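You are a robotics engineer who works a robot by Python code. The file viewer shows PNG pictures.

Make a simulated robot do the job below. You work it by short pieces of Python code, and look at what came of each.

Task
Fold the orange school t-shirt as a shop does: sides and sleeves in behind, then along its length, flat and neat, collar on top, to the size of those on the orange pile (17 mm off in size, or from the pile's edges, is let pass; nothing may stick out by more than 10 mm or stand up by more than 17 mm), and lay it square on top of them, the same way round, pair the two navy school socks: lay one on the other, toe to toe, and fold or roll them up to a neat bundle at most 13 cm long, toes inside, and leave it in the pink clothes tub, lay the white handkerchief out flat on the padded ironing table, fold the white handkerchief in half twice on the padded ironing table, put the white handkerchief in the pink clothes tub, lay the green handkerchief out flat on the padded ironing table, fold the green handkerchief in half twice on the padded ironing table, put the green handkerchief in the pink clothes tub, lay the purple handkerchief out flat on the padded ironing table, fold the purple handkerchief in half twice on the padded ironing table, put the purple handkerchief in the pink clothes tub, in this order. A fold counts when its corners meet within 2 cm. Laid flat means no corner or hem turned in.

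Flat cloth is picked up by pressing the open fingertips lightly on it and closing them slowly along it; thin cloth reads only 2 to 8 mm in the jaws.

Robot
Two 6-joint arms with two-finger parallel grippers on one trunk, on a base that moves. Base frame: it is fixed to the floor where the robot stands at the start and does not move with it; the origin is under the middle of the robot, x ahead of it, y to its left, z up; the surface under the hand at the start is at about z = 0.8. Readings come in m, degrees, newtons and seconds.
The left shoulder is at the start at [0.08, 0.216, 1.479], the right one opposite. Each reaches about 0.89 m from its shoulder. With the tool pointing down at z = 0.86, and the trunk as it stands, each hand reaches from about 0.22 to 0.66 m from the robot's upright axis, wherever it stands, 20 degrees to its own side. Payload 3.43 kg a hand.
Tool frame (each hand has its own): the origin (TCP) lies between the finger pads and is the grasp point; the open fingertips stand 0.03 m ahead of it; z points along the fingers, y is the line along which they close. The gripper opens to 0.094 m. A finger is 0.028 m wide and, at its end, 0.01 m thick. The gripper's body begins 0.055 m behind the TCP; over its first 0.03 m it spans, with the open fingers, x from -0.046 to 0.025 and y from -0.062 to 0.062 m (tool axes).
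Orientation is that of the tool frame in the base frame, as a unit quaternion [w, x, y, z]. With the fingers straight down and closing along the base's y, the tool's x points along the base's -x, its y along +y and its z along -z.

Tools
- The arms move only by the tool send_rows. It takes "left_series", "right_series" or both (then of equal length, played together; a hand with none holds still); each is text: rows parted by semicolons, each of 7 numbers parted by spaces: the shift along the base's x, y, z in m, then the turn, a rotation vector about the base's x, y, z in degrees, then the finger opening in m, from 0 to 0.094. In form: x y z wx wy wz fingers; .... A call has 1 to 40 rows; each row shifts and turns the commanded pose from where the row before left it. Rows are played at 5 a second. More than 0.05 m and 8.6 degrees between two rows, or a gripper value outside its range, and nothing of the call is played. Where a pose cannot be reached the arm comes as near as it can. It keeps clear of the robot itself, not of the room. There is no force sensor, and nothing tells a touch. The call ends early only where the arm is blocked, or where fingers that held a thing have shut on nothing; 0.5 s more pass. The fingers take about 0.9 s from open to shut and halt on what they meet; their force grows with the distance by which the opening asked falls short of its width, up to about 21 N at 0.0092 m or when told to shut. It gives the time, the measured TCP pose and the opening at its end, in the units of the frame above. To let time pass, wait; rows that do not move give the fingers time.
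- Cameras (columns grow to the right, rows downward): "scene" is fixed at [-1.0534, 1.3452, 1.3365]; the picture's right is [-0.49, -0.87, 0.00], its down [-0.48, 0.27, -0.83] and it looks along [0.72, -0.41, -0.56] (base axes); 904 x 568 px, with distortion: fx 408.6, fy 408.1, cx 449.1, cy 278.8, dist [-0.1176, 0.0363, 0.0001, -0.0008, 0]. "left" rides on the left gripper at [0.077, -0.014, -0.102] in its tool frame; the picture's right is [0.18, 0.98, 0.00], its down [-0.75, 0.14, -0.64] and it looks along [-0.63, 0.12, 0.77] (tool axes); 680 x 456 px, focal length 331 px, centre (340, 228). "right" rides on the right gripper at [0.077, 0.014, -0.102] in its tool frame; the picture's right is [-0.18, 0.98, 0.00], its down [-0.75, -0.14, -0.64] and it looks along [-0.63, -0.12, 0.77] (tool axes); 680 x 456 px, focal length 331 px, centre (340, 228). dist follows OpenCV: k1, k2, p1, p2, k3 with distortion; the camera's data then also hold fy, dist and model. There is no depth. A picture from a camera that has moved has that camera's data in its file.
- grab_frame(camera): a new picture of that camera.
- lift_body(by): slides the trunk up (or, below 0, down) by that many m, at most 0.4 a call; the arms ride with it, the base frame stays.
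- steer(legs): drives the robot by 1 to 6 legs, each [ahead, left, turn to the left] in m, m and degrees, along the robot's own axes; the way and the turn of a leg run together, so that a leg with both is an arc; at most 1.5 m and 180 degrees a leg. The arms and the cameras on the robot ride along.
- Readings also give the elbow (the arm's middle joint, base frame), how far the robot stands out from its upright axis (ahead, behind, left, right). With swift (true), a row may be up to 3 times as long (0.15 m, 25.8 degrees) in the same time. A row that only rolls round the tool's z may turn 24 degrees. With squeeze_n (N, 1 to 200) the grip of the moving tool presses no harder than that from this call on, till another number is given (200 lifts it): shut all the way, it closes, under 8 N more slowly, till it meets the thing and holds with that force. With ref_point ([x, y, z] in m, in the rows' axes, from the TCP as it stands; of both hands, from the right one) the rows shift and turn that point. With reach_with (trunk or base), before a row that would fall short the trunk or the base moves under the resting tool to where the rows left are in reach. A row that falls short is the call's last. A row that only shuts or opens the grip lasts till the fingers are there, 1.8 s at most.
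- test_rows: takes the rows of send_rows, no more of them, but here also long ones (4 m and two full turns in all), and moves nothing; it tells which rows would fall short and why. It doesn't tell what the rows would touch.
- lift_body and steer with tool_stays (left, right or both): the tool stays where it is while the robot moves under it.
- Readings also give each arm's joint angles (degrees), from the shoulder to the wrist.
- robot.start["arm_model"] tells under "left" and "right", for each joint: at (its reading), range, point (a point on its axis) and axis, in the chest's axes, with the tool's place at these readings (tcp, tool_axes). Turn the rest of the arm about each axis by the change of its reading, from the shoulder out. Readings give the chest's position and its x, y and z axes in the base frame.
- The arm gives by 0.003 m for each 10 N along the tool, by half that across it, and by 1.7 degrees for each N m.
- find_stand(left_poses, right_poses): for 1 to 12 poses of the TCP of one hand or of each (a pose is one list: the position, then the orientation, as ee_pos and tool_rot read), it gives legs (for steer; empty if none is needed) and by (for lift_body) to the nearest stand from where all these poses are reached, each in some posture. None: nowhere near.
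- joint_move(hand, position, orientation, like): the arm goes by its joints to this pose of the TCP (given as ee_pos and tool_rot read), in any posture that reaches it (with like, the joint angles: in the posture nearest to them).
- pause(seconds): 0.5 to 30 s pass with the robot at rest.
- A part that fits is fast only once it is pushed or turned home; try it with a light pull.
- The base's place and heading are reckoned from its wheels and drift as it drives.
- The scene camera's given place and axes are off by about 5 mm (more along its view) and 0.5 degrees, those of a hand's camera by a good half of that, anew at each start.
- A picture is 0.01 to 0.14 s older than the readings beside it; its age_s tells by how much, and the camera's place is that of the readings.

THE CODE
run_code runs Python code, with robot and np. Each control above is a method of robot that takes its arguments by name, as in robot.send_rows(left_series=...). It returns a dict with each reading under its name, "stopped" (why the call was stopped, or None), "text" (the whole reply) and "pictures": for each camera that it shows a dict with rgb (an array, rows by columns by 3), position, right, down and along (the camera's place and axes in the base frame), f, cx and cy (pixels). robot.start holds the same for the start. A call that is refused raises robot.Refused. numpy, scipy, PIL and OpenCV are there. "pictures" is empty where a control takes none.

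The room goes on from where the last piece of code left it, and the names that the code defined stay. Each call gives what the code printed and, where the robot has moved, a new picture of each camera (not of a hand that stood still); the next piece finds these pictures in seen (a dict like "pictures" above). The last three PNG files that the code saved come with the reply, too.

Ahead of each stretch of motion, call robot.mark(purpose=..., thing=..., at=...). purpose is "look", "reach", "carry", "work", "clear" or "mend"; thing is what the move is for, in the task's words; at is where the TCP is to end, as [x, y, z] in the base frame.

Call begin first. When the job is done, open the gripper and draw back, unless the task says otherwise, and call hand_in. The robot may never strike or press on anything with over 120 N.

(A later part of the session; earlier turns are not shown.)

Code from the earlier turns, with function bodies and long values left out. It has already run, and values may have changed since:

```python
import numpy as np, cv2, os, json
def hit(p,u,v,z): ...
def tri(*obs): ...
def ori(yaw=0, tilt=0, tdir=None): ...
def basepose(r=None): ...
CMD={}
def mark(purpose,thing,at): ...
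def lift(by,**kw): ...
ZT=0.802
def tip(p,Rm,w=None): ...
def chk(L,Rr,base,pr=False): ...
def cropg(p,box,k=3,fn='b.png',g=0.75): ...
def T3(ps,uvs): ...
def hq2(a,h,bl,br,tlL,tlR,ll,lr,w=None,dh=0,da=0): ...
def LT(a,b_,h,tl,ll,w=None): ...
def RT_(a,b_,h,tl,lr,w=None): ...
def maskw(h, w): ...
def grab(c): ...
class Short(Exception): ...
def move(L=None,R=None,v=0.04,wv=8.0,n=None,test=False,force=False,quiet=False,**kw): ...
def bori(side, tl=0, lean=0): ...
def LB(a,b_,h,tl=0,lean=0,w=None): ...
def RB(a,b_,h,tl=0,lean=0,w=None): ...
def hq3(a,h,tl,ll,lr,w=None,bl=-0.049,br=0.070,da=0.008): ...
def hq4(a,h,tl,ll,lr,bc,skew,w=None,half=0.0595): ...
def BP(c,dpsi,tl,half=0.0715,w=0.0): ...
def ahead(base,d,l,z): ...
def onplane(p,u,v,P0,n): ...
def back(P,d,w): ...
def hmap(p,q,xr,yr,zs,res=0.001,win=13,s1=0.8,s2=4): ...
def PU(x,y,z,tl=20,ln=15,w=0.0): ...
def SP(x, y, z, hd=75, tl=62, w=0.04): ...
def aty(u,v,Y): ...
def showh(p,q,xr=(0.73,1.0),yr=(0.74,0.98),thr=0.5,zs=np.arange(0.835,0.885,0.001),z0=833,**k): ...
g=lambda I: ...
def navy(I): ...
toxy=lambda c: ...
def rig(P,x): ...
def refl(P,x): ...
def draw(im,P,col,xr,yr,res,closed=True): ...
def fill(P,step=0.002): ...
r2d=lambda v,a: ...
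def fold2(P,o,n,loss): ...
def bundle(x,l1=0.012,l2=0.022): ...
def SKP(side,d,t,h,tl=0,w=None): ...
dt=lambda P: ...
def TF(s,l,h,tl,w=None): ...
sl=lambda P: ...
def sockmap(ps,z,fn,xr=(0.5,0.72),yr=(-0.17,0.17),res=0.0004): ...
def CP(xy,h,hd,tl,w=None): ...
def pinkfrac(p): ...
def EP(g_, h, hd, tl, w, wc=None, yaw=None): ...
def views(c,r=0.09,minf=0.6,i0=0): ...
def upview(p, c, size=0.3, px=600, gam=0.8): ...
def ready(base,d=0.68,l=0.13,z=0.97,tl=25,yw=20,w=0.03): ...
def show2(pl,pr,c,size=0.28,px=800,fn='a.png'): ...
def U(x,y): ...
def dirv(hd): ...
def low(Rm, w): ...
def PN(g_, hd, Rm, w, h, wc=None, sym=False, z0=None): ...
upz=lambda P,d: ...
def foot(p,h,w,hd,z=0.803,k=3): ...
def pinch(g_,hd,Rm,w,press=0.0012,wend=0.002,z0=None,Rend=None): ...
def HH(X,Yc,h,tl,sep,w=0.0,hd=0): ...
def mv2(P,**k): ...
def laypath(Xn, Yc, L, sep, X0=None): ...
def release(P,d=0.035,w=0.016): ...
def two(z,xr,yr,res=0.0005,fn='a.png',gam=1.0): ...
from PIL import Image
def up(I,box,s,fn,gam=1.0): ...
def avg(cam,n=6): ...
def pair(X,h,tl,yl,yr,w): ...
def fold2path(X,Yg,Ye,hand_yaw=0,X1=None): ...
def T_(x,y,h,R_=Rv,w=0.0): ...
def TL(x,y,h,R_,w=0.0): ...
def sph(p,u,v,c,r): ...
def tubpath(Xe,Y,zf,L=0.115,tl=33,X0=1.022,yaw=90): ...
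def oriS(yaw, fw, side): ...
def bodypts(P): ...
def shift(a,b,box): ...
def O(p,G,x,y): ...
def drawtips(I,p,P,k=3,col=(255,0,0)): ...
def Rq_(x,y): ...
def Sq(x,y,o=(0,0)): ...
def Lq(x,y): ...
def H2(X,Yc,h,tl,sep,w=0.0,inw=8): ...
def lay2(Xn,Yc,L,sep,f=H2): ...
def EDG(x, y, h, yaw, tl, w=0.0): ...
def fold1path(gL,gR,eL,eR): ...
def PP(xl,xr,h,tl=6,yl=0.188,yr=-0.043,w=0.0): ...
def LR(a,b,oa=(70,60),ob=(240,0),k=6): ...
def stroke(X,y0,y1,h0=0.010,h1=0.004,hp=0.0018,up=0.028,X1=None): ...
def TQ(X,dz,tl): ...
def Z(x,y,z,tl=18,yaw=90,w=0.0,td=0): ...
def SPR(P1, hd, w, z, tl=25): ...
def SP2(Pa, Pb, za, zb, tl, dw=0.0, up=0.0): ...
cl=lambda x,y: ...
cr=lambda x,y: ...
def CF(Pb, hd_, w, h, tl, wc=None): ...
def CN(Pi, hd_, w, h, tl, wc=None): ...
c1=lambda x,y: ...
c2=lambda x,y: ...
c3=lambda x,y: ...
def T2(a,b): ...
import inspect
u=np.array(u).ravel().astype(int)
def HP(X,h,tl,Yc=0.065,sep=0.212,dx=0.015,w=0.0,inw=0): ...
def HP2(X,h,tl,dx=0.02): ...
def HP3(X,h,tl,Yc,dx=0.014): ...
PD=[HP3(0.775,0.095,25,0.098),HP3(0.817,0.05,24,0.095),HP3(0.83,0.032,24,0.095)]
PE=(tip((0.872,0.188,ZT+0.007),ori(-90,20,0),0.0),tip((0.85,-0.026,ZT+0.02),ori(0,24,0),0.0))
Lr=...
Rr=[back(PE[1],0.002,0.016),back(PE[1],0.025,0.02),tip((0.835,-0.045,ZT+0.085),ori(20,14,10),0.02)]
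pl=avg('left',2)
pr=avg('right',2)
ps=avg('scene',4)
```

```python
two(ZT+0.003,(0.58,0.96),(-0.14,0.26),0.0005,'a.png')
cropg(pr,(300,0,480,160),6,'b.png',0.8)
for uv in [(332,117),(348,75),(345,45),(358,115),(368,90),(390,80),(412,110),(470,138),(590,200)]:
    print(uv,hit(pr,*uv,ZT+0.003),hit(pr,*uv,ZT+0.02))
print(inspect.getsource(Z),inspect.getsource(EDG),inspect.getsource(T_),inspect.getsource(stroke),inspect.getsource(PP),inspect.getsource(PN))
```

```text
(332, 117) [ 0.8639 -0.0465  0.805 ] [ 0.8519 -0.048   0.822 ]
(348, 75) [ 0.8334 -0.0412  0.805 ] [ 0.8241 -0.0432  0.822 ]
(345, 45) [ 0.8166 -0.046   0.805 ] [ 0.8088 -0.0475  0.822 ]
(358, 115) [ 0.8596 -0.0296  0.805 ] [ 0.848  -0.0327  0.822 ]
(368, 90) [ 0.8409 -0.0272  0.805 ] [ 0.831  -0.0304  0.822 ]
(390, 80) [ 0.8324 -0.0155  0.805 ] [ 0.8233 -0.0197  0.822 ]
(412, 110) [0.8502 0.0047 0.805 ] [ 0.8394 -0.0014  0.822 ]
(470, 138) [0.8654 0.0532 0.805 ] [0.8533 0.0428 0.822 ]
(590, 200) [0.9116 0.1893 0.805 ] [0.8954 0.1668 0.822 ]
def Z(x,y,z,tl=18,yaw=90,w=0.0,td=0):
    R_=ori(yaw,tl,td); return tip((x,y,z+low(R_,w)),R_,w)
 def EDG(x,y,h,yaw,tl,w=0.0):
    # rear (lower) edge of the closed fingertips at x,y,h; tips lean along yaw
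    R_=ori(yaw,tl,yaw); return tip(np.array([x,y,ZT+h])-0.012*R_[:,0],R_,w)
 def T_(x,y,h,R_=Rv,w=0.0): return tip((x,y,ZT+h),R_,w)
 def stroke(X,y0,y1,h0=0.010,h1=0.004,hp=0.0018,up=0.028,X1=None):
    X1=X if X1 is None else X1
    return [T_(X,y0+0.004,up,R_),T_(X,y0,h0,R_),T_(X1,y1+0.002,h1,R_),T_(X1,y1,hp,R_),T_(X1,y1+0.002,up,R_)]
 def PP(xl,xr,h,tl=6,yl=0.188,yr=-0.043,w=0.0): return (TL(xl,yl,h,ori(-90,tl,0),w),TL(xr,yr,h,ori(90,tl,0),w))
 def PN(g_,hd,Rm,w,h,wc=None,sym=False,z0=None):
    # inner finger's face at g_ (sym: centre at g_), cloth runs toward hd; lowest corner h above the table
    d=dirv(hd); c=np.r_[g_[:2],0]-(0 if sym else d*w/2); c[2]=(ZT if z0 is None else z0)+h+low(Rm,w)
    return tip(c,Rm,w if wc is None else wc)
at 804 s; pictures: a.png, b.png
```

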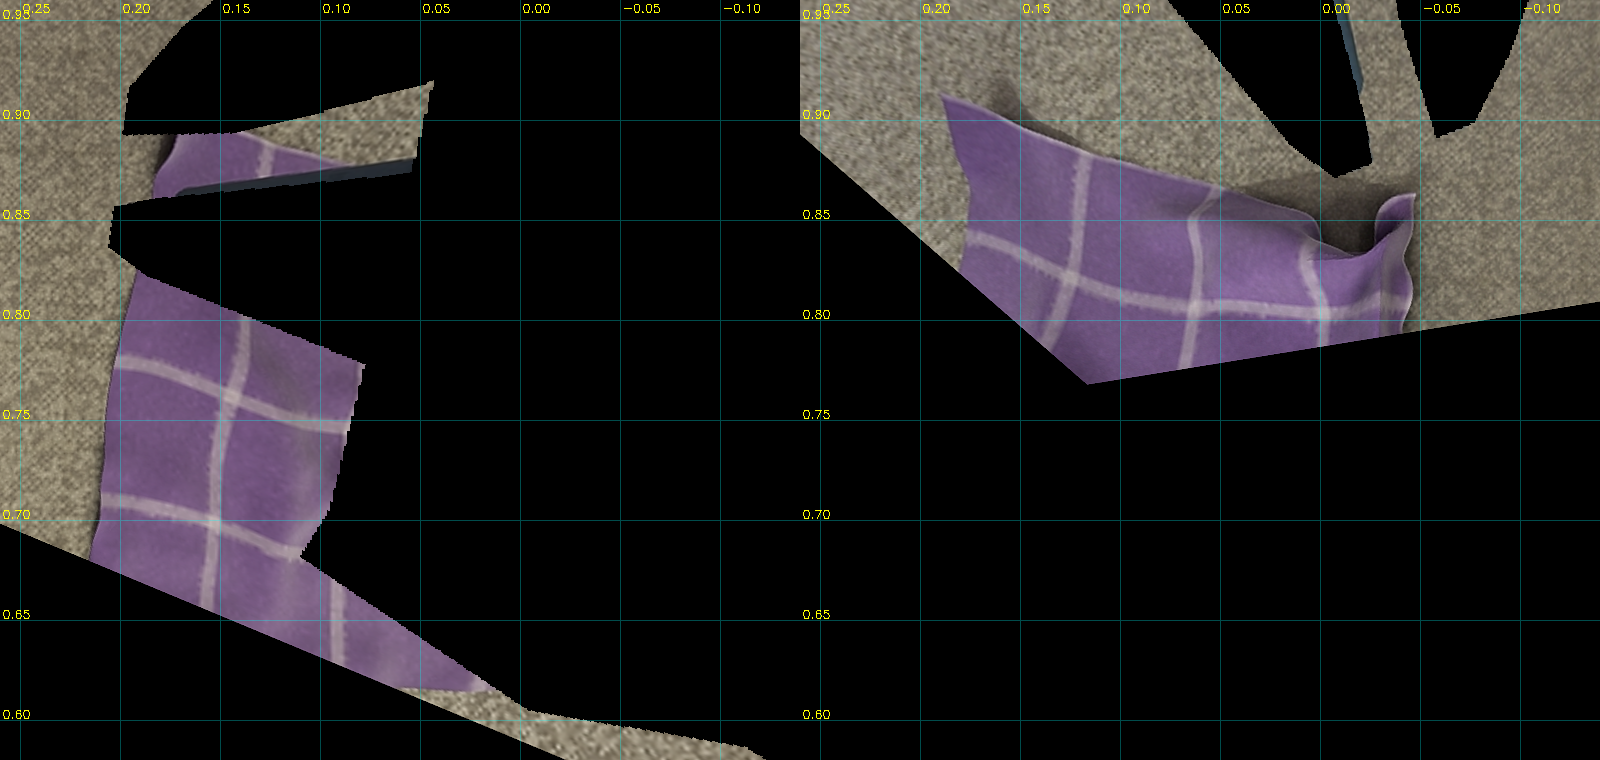

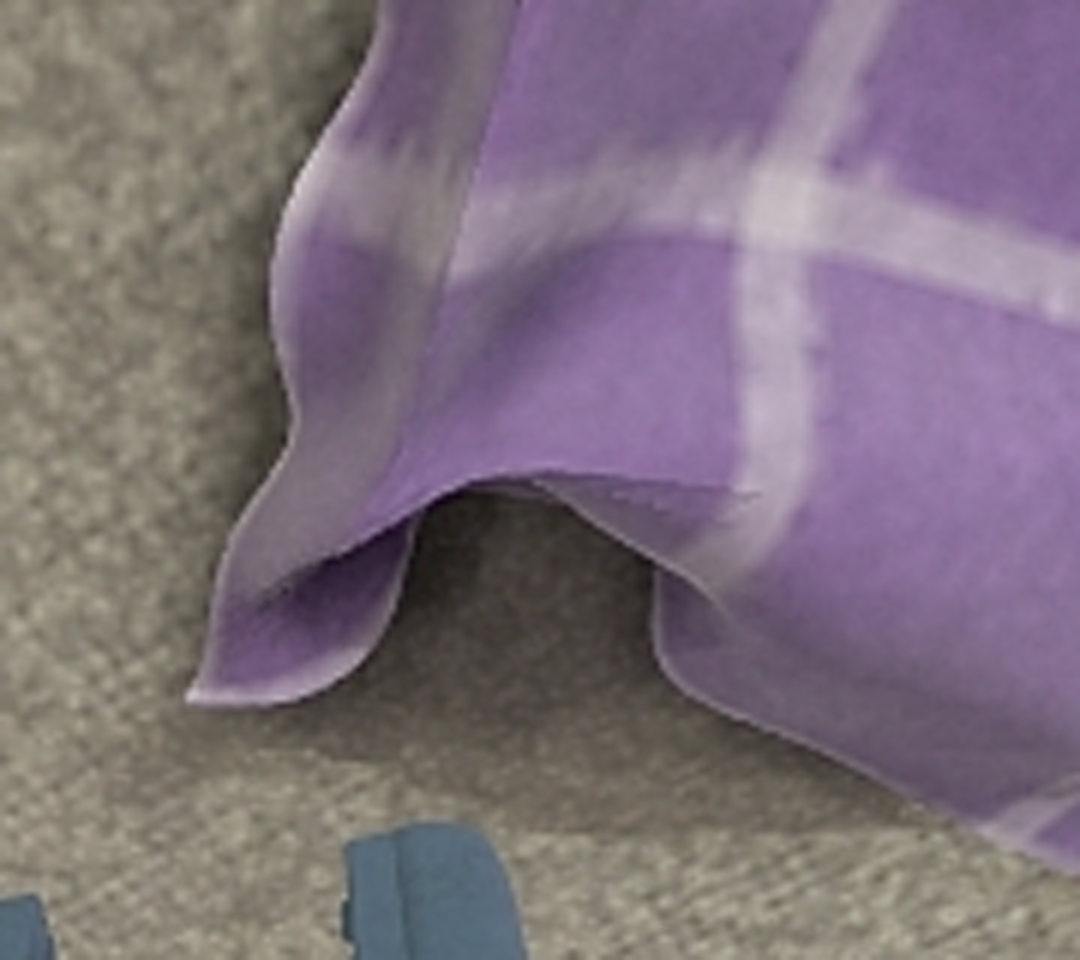

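```python
b=basepose()
tests=[(tip((0.875,0.15,ZT),ori(-101,0),0.04),tip((0.84,-0.05,ZT),ori(79,0),0.04)),
       (tip((0.85,0.24,ZT+0.085),ori(-95,5,0),0.02),EDG(0.86,-0.038,0.0,95,30)),
       (tip((0.85,0.24,ZT+0.085),ori(-95,5,0),0.02),EDG(0.872,-0.06,0.0,95,30)),
       (tip((0.76,0.17,ZT+0.09),ori(-101,22,-11),0.0),tip((0.72,-0.03,ZT+0.09),ori(79,22,-11),0.0)),
       (tip((0.67,0.19,ZT+0.016),ori(-101,46,-11),0.0),tip((0.63,-0.01,ZT+0.016),ori(79,46,-11),0.0)),
       (tip((0.66,0.19,ZT+0.05),ori(-101,6,-11),0.0),tip((0.62,-0.01,ZT+0.05),ori(79,6,-11),0.0)),
       (tip((0.70,0.38,0.92),ori(-50,28,-30),0.0),tip((0.70,0.16,ZT+0.05),ori(-11,0),0.0)),
       (tip((0.70,0.38,0.92),ori(-50,28,-30),0.0),tip((0.68,0.08,ZT+0.09),ori(-11,22,79),0.0)),
       (tip((0.70,0.38,0.92),ori(-50,28,-30),0.0),tip((0.66,-0.0,ZT+0.018),ori(-11,50,79),0.0))]
for cz in (1.35,1.33,1.31,1.29,1.27):
    print(cz,[c[:2] for c in chk([t[0] for t in tests],[t[1] for t in tests],(b[0],b[1],b[2],cz))])
```

```text
1.35 [(15, 0), (0, 17), (0, 24), (0, 0), (0, 0), (0, 0), (0, 0), (0, 0), (0, 0)]
1.33 [(9, 0), (0, 11), (0, 17), (0, 0), (0, 0), (0, 0), (0, 0), (0, 0), (0, 0)]
1.31 [(3, 0), (0, 5), (0, 11), (0, 0), (0, 0), (0, 0), (0, 0), (0, 0), (0, 0)]
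1.29 [(0, 0), (0, 0), (0, 6), (0, 0), (0, 0), (7, 10), (0, 0), (0, 0), (0, 0)]
1.27 [(0, 0), (0, 0), (0, 0), (0, 0), (0, 0), (17, 20), (1, 0), (1, 0), (1, 0)]
at 804 s; pictures: none, as the robot has not moved
```

```python
pr0=pr
mark('work','purple handkerchief',(0.858,-0.07,0.84))
lift(-0.109,tool_stays='both')
Pp=EDG(0.856,-0.07,0.04,78,26)
print(chk([CMD['left']],[Pp],basepose()))
r=move(R=[Pp],v=0.03,wv=8)
pr=avg('right',3)
Image.fromarray(pr['rgb'][::-1,::-1]).save('a.png')
cropg(pr,(220,90,480,290),4,'b.png',0.8)
```

```text
left [0.8377 0.237  0.9183] z-axis [ 0.231 -0.074 -0.97 ] yaw -89.8 w 0.0206 q [1.3, 34.4, 0.0, 79.1, 4.6, -100.2, -90.2]
right [ 0.828  -0.0472  0.9172] z-axis [ 0.238  0.042 -0.97 ] yaw 19.6 w 0.0203 q [-14.3, 35.4, 0.0, 77.1, -1.0, -98.5, -6.0]
base [ 0.169   0.026  -0.2     1.3031] t 806.5 stopped None
[(0, 0, 249)]
right tip [ 0.8588 -0.0593  0.8466] err mm [ 0.6  0.2 -0.6] deg 0.1 w 0.0000 t 808.5
at 808 s; pictures: scene, right, a.png, b.png
```

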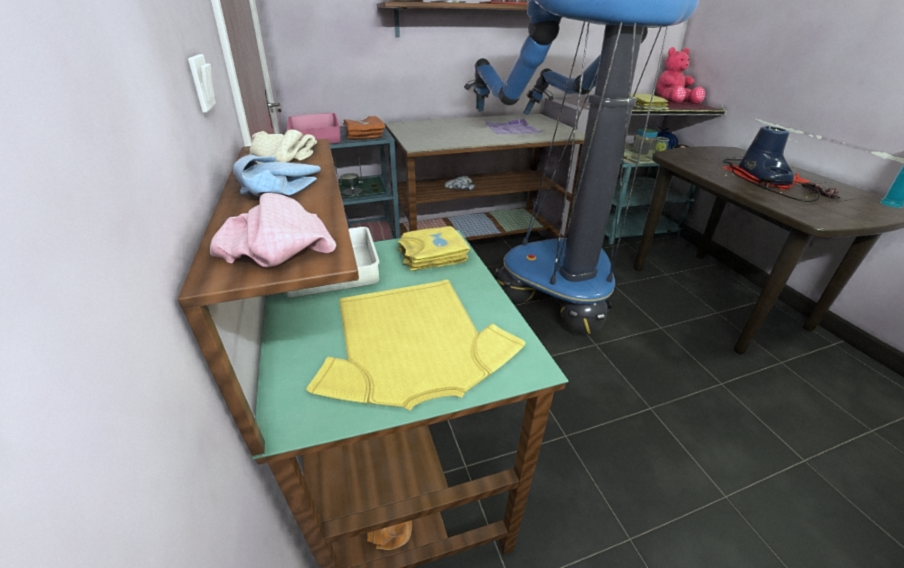

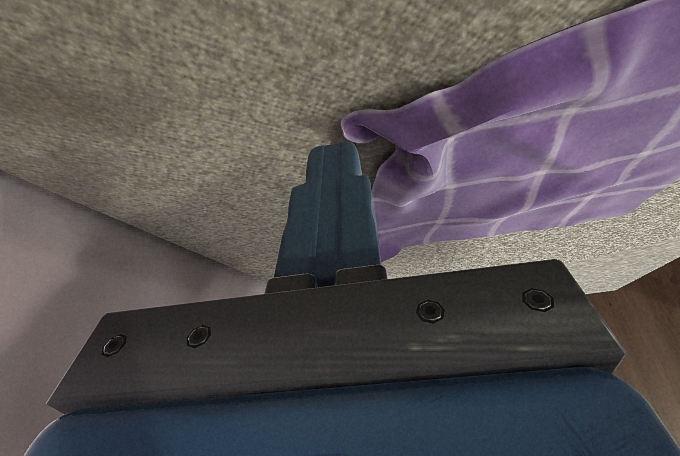

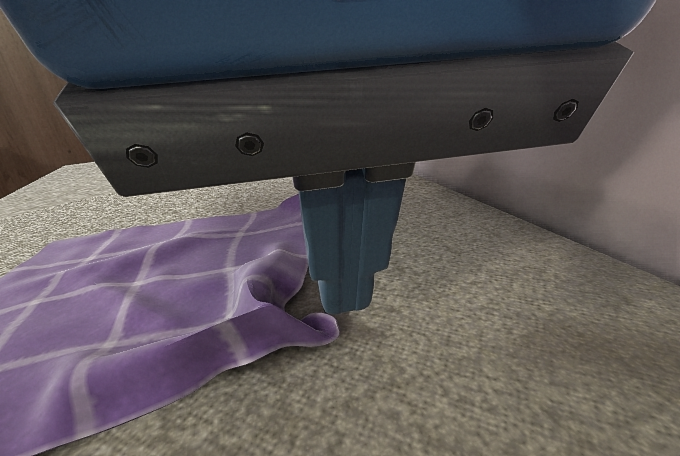

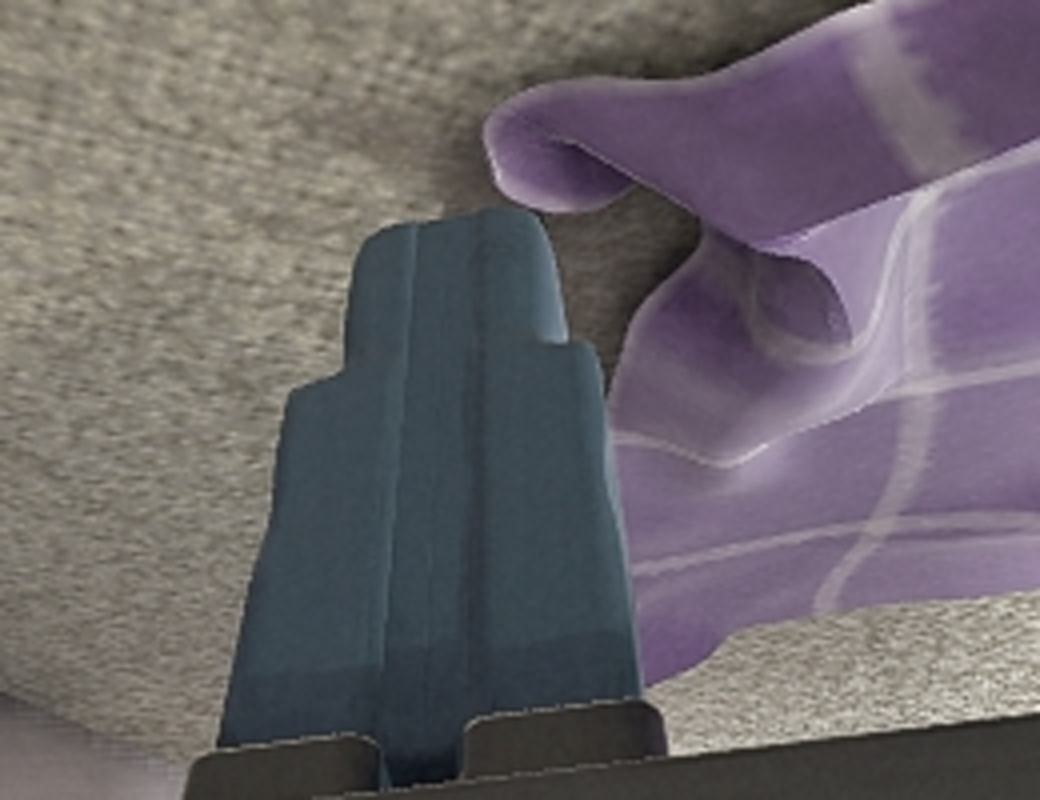

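```python
def zc(x,y): return (220+x/4,90+y/4)
for nm,a,bb in [('tip',(332,117),zc(497,180)),('tip2',(332,117),zc(487,130)),('hemgrid',(345,33),zc(850,15)),('cross',(431,34),zc(925,378)),('cup far',(358,113),zc(590,208)),('peak',(385,80),zc(775,248))]:
    print(nm,tri((pr0,*a),(pr,*bb)))
for xy in [(560,165),(600,78),(700,75),(640,185),(700,245),(630,320),(612,420)]:
    print(xy,hit(pr,*zc(*xy),ZT+0.002))
```

```text
tip (array([ 0.8589, -0.0471,  0.8126]), [array([0.1, 0.5]), array([ 0.4, -0.5])])
tip2 (array([ 0.861 , -0.0473,  0.8058]), [array([-0.5, -3. ]), array([-2. ,  3.1])])
hemgrid (array([ 0.811 , -0.0468,  0.8048]), [array([0.3, 1. ]), array([ 0.7, -0.8])])
cross (array([ 0.8036, -0.0051,  0.8296]), [array([-0.1, 21.6]), array([ 12.8, -11.7])])
cup far (array([ 0.8519, -0.0318,  0.811 ]), [array([-0.4, -3.1]), array([-1.9,  2.8])])
peak (array([ 0.827 , -0.0211,  0.817 ]), [array([0.2, 1. ]), array([ 0.6, -0.8])])
(560, 165) [ 0.8531 -0.0359  0.804 ]
(600, 78) [ 0.843  -0.0494  0.804 ]
(700, 75) [ 0.8309 -0.044   0.804 ]
(640, 185) [ 0.8439 -0.0265  0.804 ]
(700, 245) [ 0.8391 -0.0085  0.804 ]
(630, 320) [0.8545 0.0061 0.804 ]
(612, 420) [0.8668 0.0371 0.804 ]
at 808 s; pictures: none, as the robot has not moved
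```

```python
mark('work','purple handkerchief',(0.866,-0.064,0.803))
W=[EDG(0.850,-0.039,0.018,78,26),EDG(0.850,-0.039,-0.0005,78,26),EDG(0.865,-0.064,-0.0005,78,26)]
print(chk([CMD['left']]*3,W,basepose()))
r=move(R=W,v=0.02,n=[2,3,5])
pr=avg('right',2); ps=avg('scene',3)
Image.fromarray(pr['rgb'][::-1,::-1]).save('a.png')
cropg(ps,(u[0]-60,u[1]+25,u[0]+20,u[1]+75),12,'b.png',1.0)
```

```text
[(0, 0, 222), (0, 0, 226), (0, 0, 251)]
right tip [ 0.8677 -0.0525  0.8074] err mm [0.4 1.  0.7] deg 0.1 w 0.0000 t 810.8
at 811 s; pictures: scene, right, a.png, b.png
```

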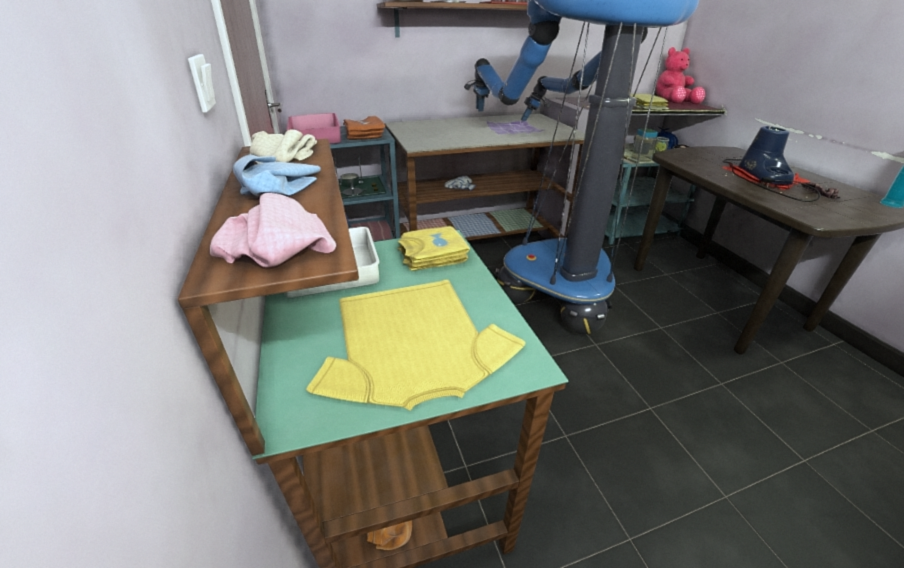

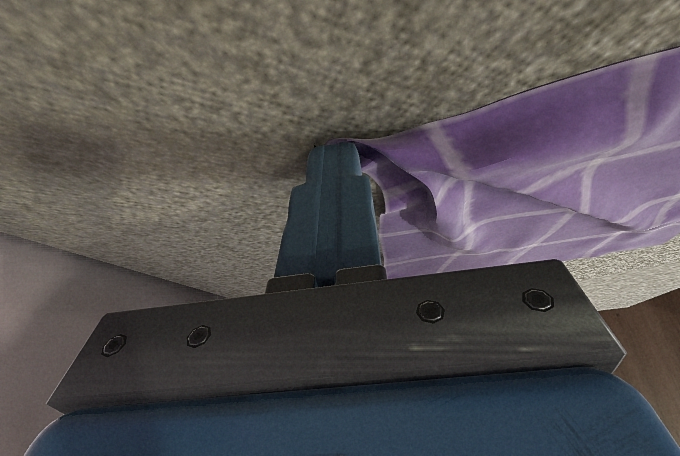

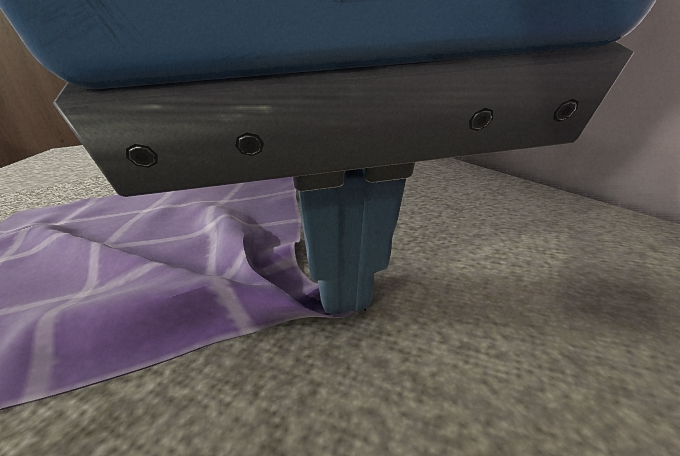

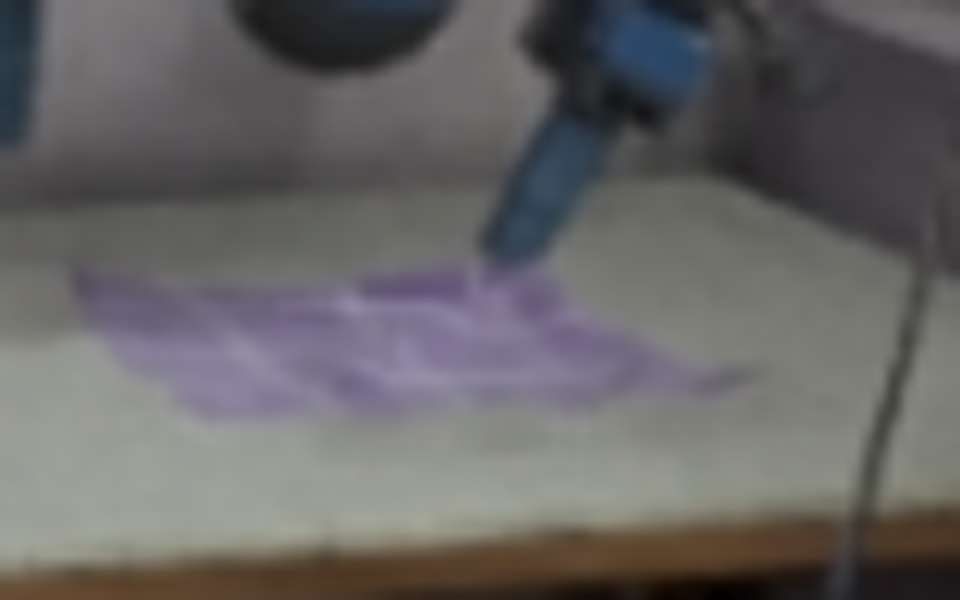

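```python
pr=avg('right',4); pl=avg('left',3)
im=pr['rgb'][110:290,330:560][::-1,::-1]
im=(255*(im/255.)**0.7).astype(np.uint8)
Image.fromarray(cv2.resize(im,None,fx=5,fy=5,interpolation=cv2.INTER_CUBIC)).save('a.png')
cropg(pl,(230,130,450,290),5,'b.png',0.8)
```

```text
at 811 s; pictures: a.png, b.png
```

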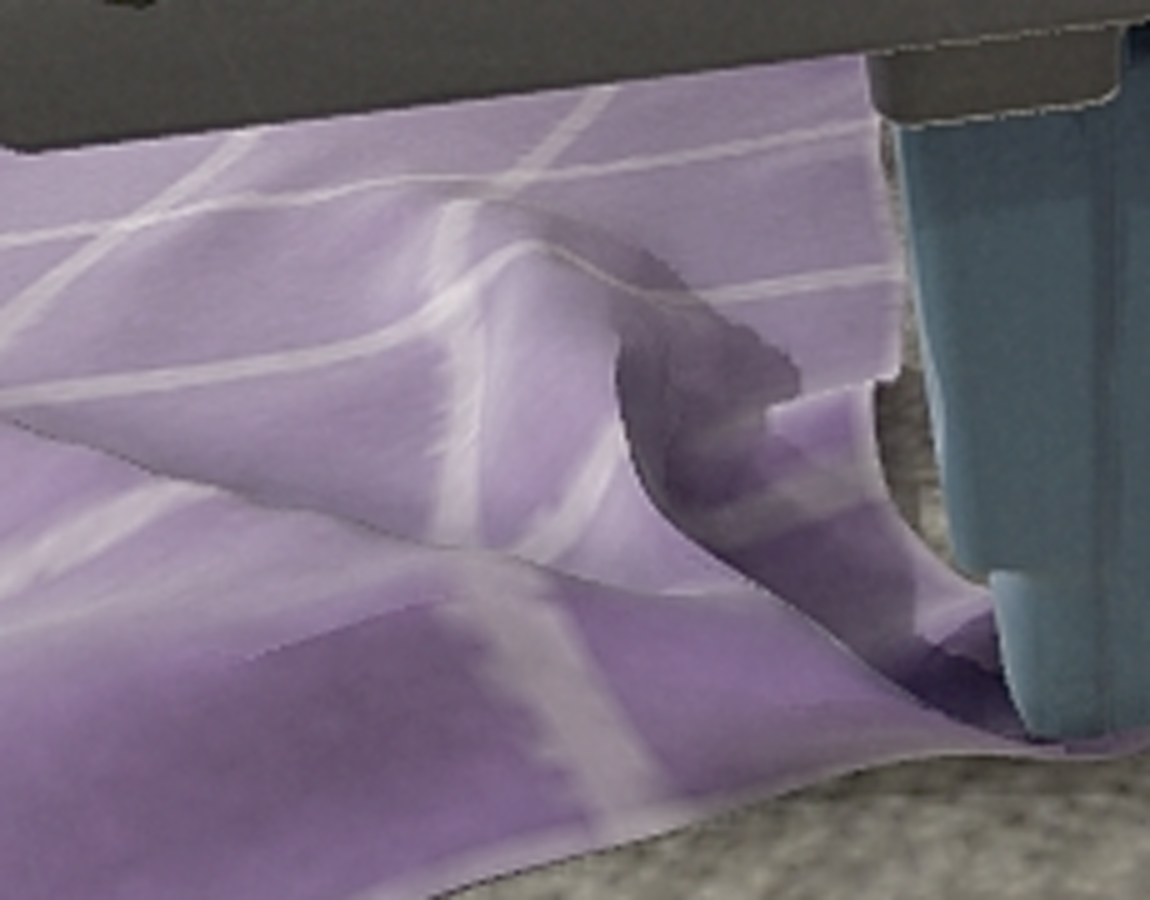

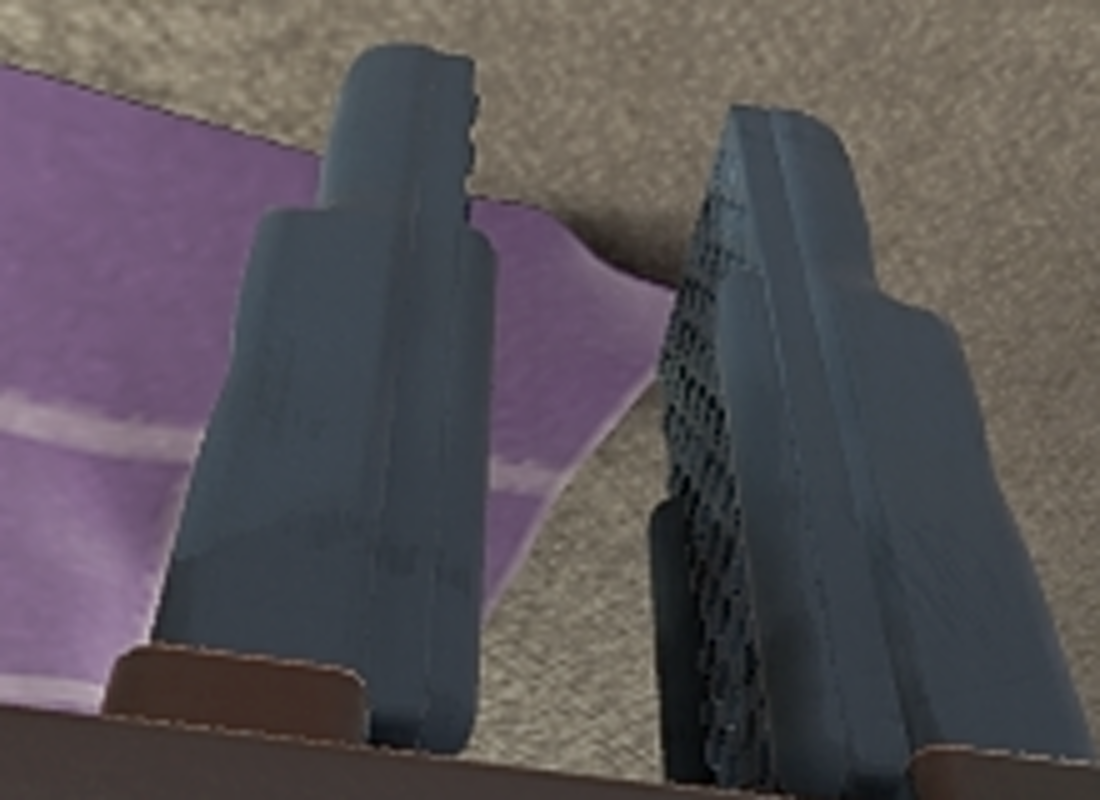

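```python
def zf(x,y): return (560-x/5,290-y/5)
for nm,xy,h in [('hem grid',(885,478),0.002),('foot',(700,530),0.003),('hemstep',(895,375),0.004),('hem mid',(900,270),0.002),('hem3',(880,122),0.002),('crest',(620,400),0.016),('crest2',(540,243),0.016),('rhem grid',(640,825),0.002),('ridge r',(470,550),0.014),('ridge r2',(20,415),0.012)]:
    print(nm,hit(pr,*zf(*xy),ZT+h))
for uv in [(675,50),(640,55),(550,85)]: print(uv,hit(pr,*uv,ZT+0.002))
```

```text
hem grid [ 0.8561 -0.0213  0.804 ]
foot [ 0.8362 -0.0238  0.805 ]
hemstep [ 0.8627 -0.002   0.806 ]
hem mid [0.8728 0.0333 0.804 ]
hem3 [0.8876 0.1005 0.804 ]
crest [ 0.8316 -0.017   0.818 ]
crest2 [0.8277 0.034  0.818 ]
rhem grid [ 0.8248 -0.0643  0.804 ]
ridge r [ 0.8159 -0.0361  0.816 ]
ridge r2 [0.7699 0.0237 0.814 ]
(675, 50) [ 0.7477 -0.0638  0.804 ]
(640, 55) [ 0.758  -0.0667  0.804 ]
(550, 85) [ 0.7839 -0.0659  0.804 ]
at 811 s; pictures: none, as the robot has not moved
```

```python
W=[EDG(0.863,-0.058,0.014,78,26),EDG(0.853,-0.016,0.014,78,20),EDG(0.851,-0.014,-0.0002,78,20),EDG(0.866,-0.018,-0.0002,78,20),EDG(0.864,-0.02,0.014,78,20),tip((0.835,-0.06,ZT+0.075),ori(80,6,60),0.02)]
print(chk([CMD['left']]*6,W,basepose()))
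r=move(R=W,v=0.025,n=[1,2,2,3,1,3])
pr=avg('right',3); ps=avg('scene',3); pl=avg('left',2)
Image.fromarray(np.hstack([pl['rgb'][::-1,::-1],pr['rgb'][::-1,::-1]])).save('a.png')
cropg(ps,(u[0]-60,u[1]+25,u[0]+20,u[1]+75),12,'b.png',1.0)
two(ZT+0.003,(0.58,0.96),(-0.14,0.26),0.0005,'c.png')
```

```text
[(0, 0, 242), (0, 0, 189), (0, 0, 191), (0, 0, 196), (0, 0, 194), (0, 0, 211)]
right tip [ 0.8354 -0.0592  0.8763] err mm [ 0.4  0.8 -0.7] deg 0.1 w 0.0197 t 813.9
at 814 s; pictures: scene, right, a.png, b.png, c.png
```

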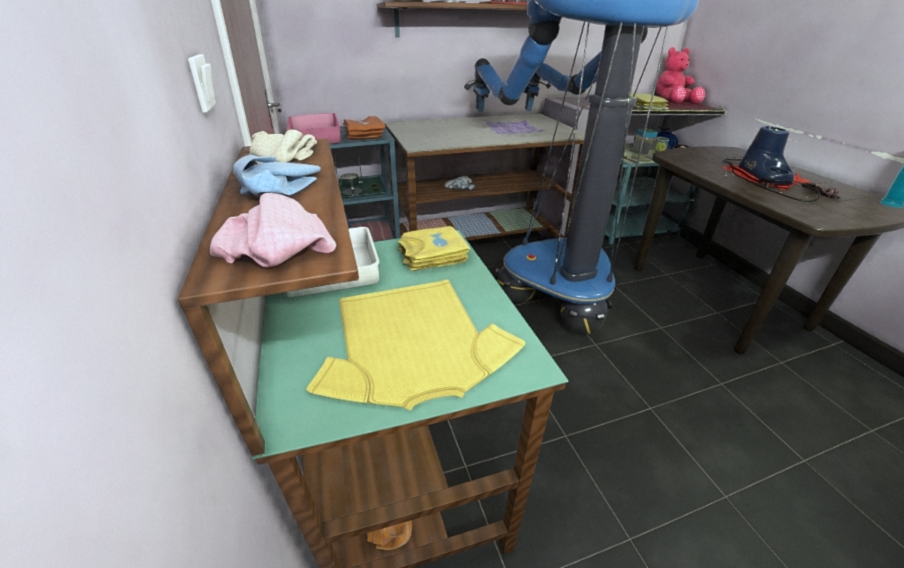

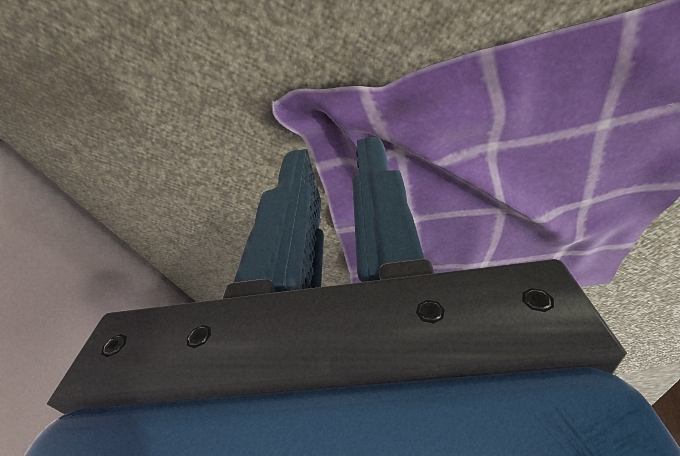

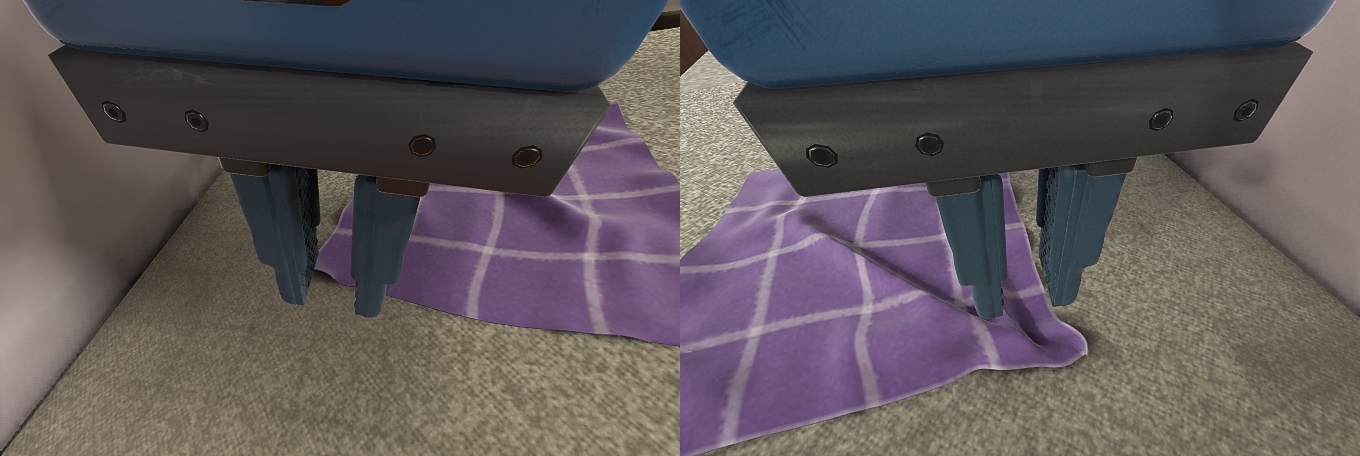

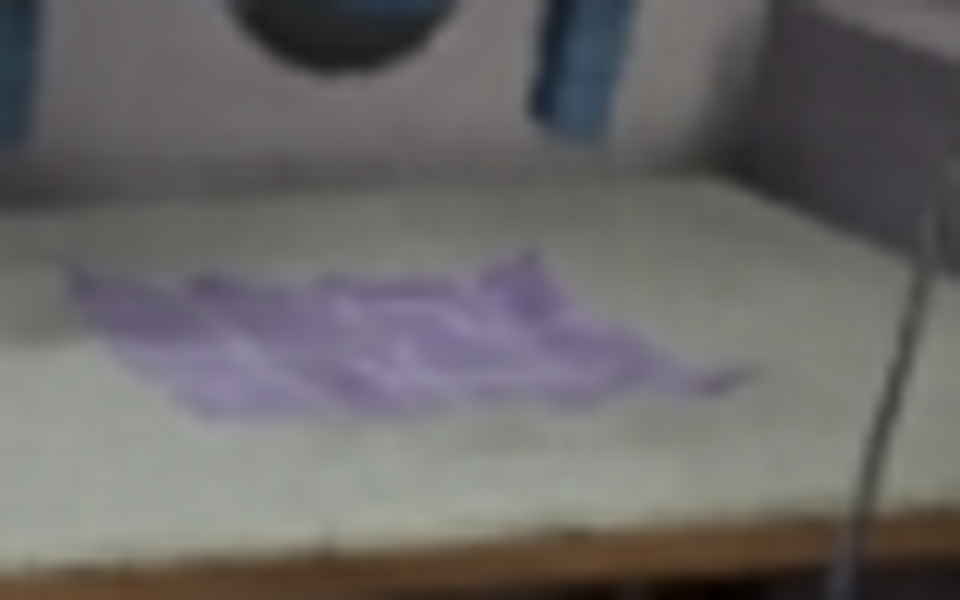

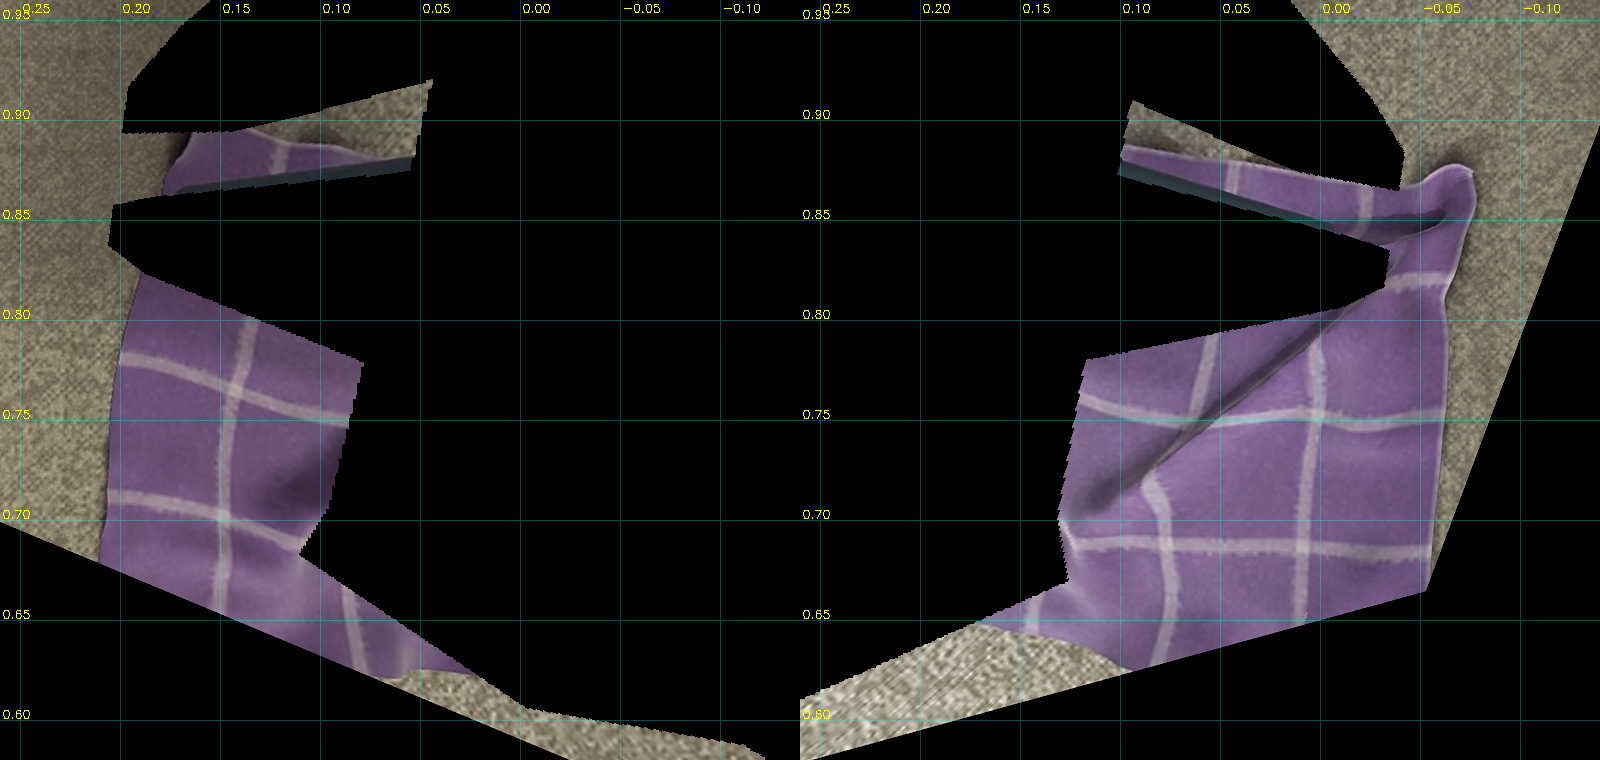

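```python
def sz(x,y,k=12,o=(-60,25)): return (u[0]+o[0]+x/k+3.2-0.45,u[1]+o[1]+y/k+0.3-0.45)
cropg(pl,(0,240,160,400),6,'a.png',0.8)
cropg(pr,(520,180,680,340),6,'b.png',0.8)
print('C scene',hit(ps,*sz(200,417),ZT+0.002),'B scene',hit(ps,*sz(755,372),ZT+0.012),hit(ps,*sz(700,395),ZT+0.002))
print('C right',hit(pr,612,284,ZT+0.002),'B left',hit(pl,66,353,ZT+0.002),hit(pl,66,353,ZT+0.012))
print('A',hit(pr,272,103,ZT+0.006),'D',hit(pr,352,282,ZT+0.006))
```

```text
C scene [0.6632 0.2028 0.804 ] B scene [ 0.642  -0.0552  0.814 ] [ 0.6465 -0.0314  0.804 ]
C right [0.6481 0.2079 0.804 ] B left [ 0.6186 -0.0669  0.804 ] [ 0.6277 -0.0477  0.814 ]
A [ 0.8742 -0.0763  0.808 ] D [0.8898 0.1134 0.808 ]
at 814 s; pictures: a.png, b.png
```

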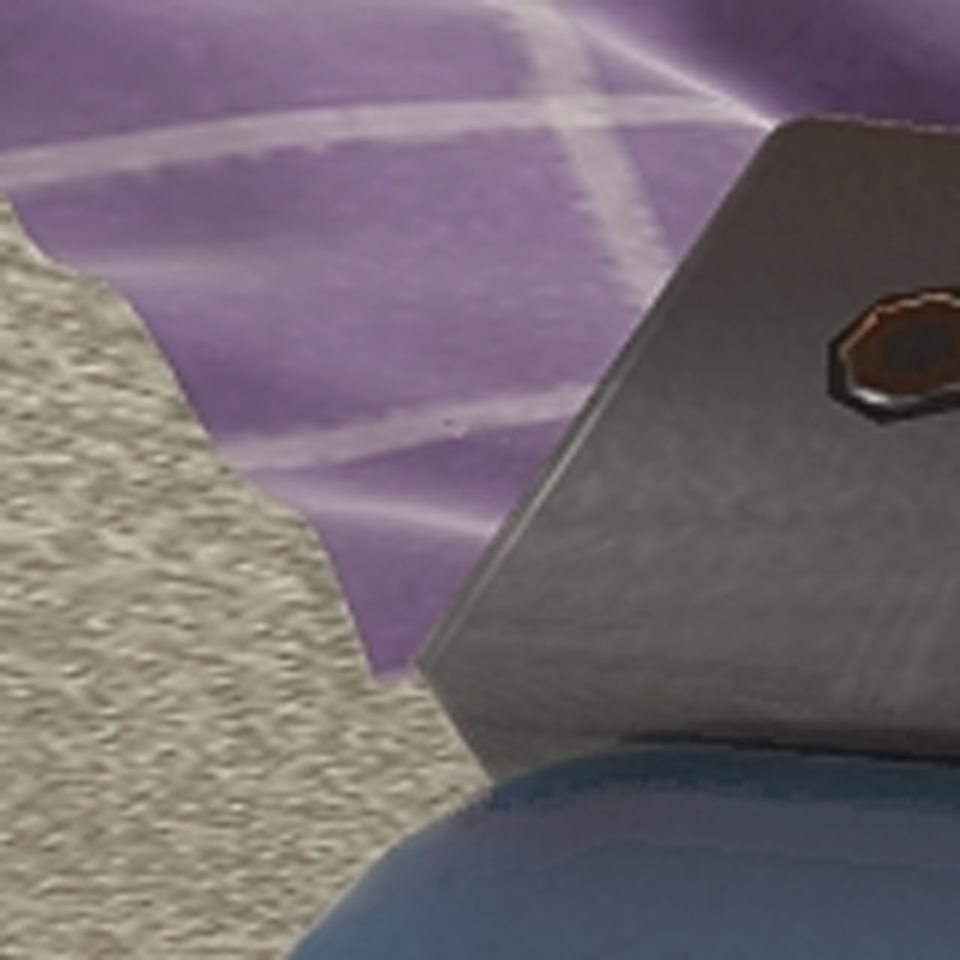

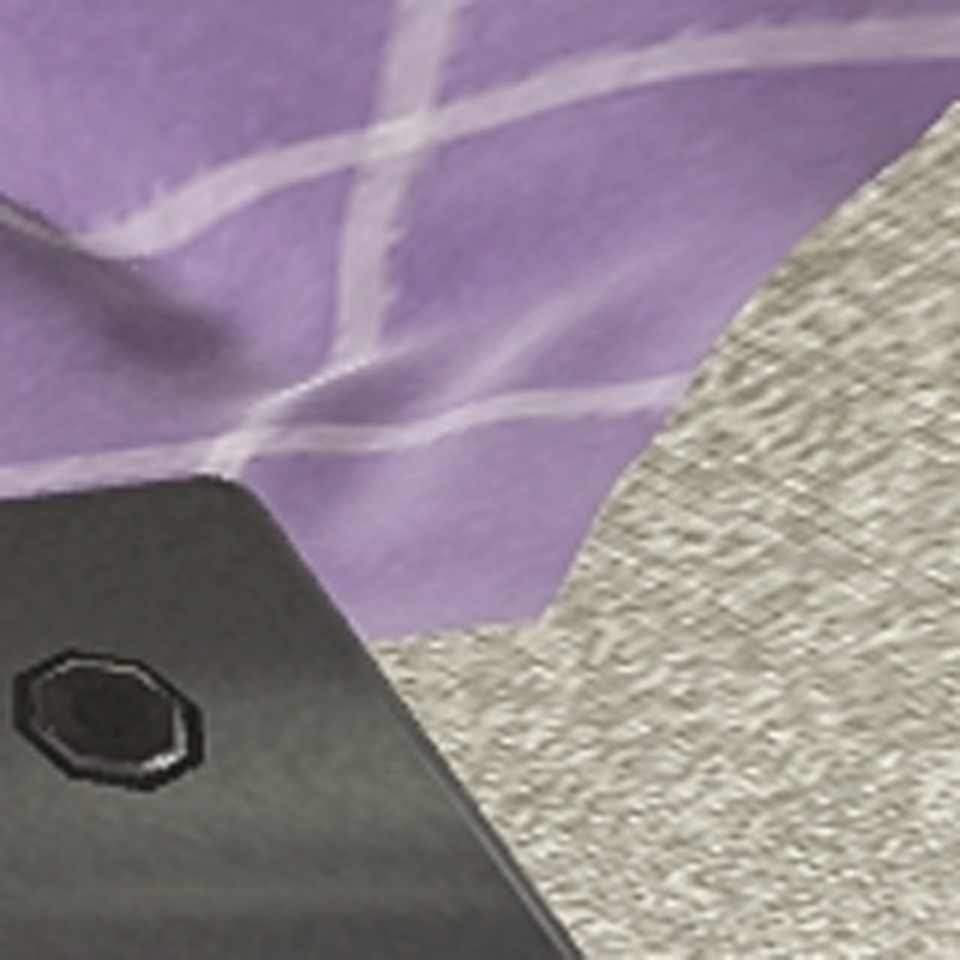

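```python
mark('work','purple handkerchief',(0.886,0.16,0.803))
ZL=lambda x,y,h: Z(x,y,ZT+h,10,-96)
ZR=lambda x,y,h: Z(x,y,ZT+h,10,84)
WL=[ZL(0.868,0.15,0.035),ZL(0.872,0.145,0.008),ZL(0.872,0.145,-0.0002),ZL(0.88,0.155,-0.0002),ZL(0.886,0.162,0.003),ZL(0.88,0.165,0.02),tip((0.855,0.19,ZT+0.06),ori(-96,5,0),0.03)]
WR=[ZR(0.67,-0.03,0.035),ZR(0.657,-0.022,0.008),ZR(0.657,-0.022,0.0),ZR(0.648,-0.028,0.0),ZR(0.641,-0.034,0.003),ZR(0.645,-0.037,0.02),tip((0.72,-0.075,ZT+0.085),ori(84,8,0),0.03)]
print(chk(WL,WR,basepose()))
r=move(L=WL,R=WR,v=0.035,n=[4,2,1,3,1,1,3])
pr=avg('right',3); ps=avg('scene',3); pl=avg('left',3)
Image.fromarray(np.hstack([pl['rgb'][::-1,::-1],pr['rgb'][::-1,::-1]])).save('a.png')
cropg(ps,(u[0]-60,u[1]+25,u[0]+20,u[1]+75),12,'b.png',1.0)
two(ZT+0.003,(0.58,0.96),(-0.14,0.26),0.0005,'c.png')
```

```text
[(0, 0, 121), (0, 0, 112), (0, 0, 113), (0, 0, 128), (0, 0, 140), (0, 0, 143), (0, 0, 188)]
left tip [0.8551 0.1897 0.8612] err mm [ 0.1 -0.2 -0.8] deg 0.3 w 0.0301 t 818.1
right tip [ 0.7196 -0.0746  0.886 ] err mm [-0.4  0.5 -1. ] deg 0.3 w 0.0304 t 818.1
at 818 s; pictures: scene, right, left, a.png, b.png, c.png
```

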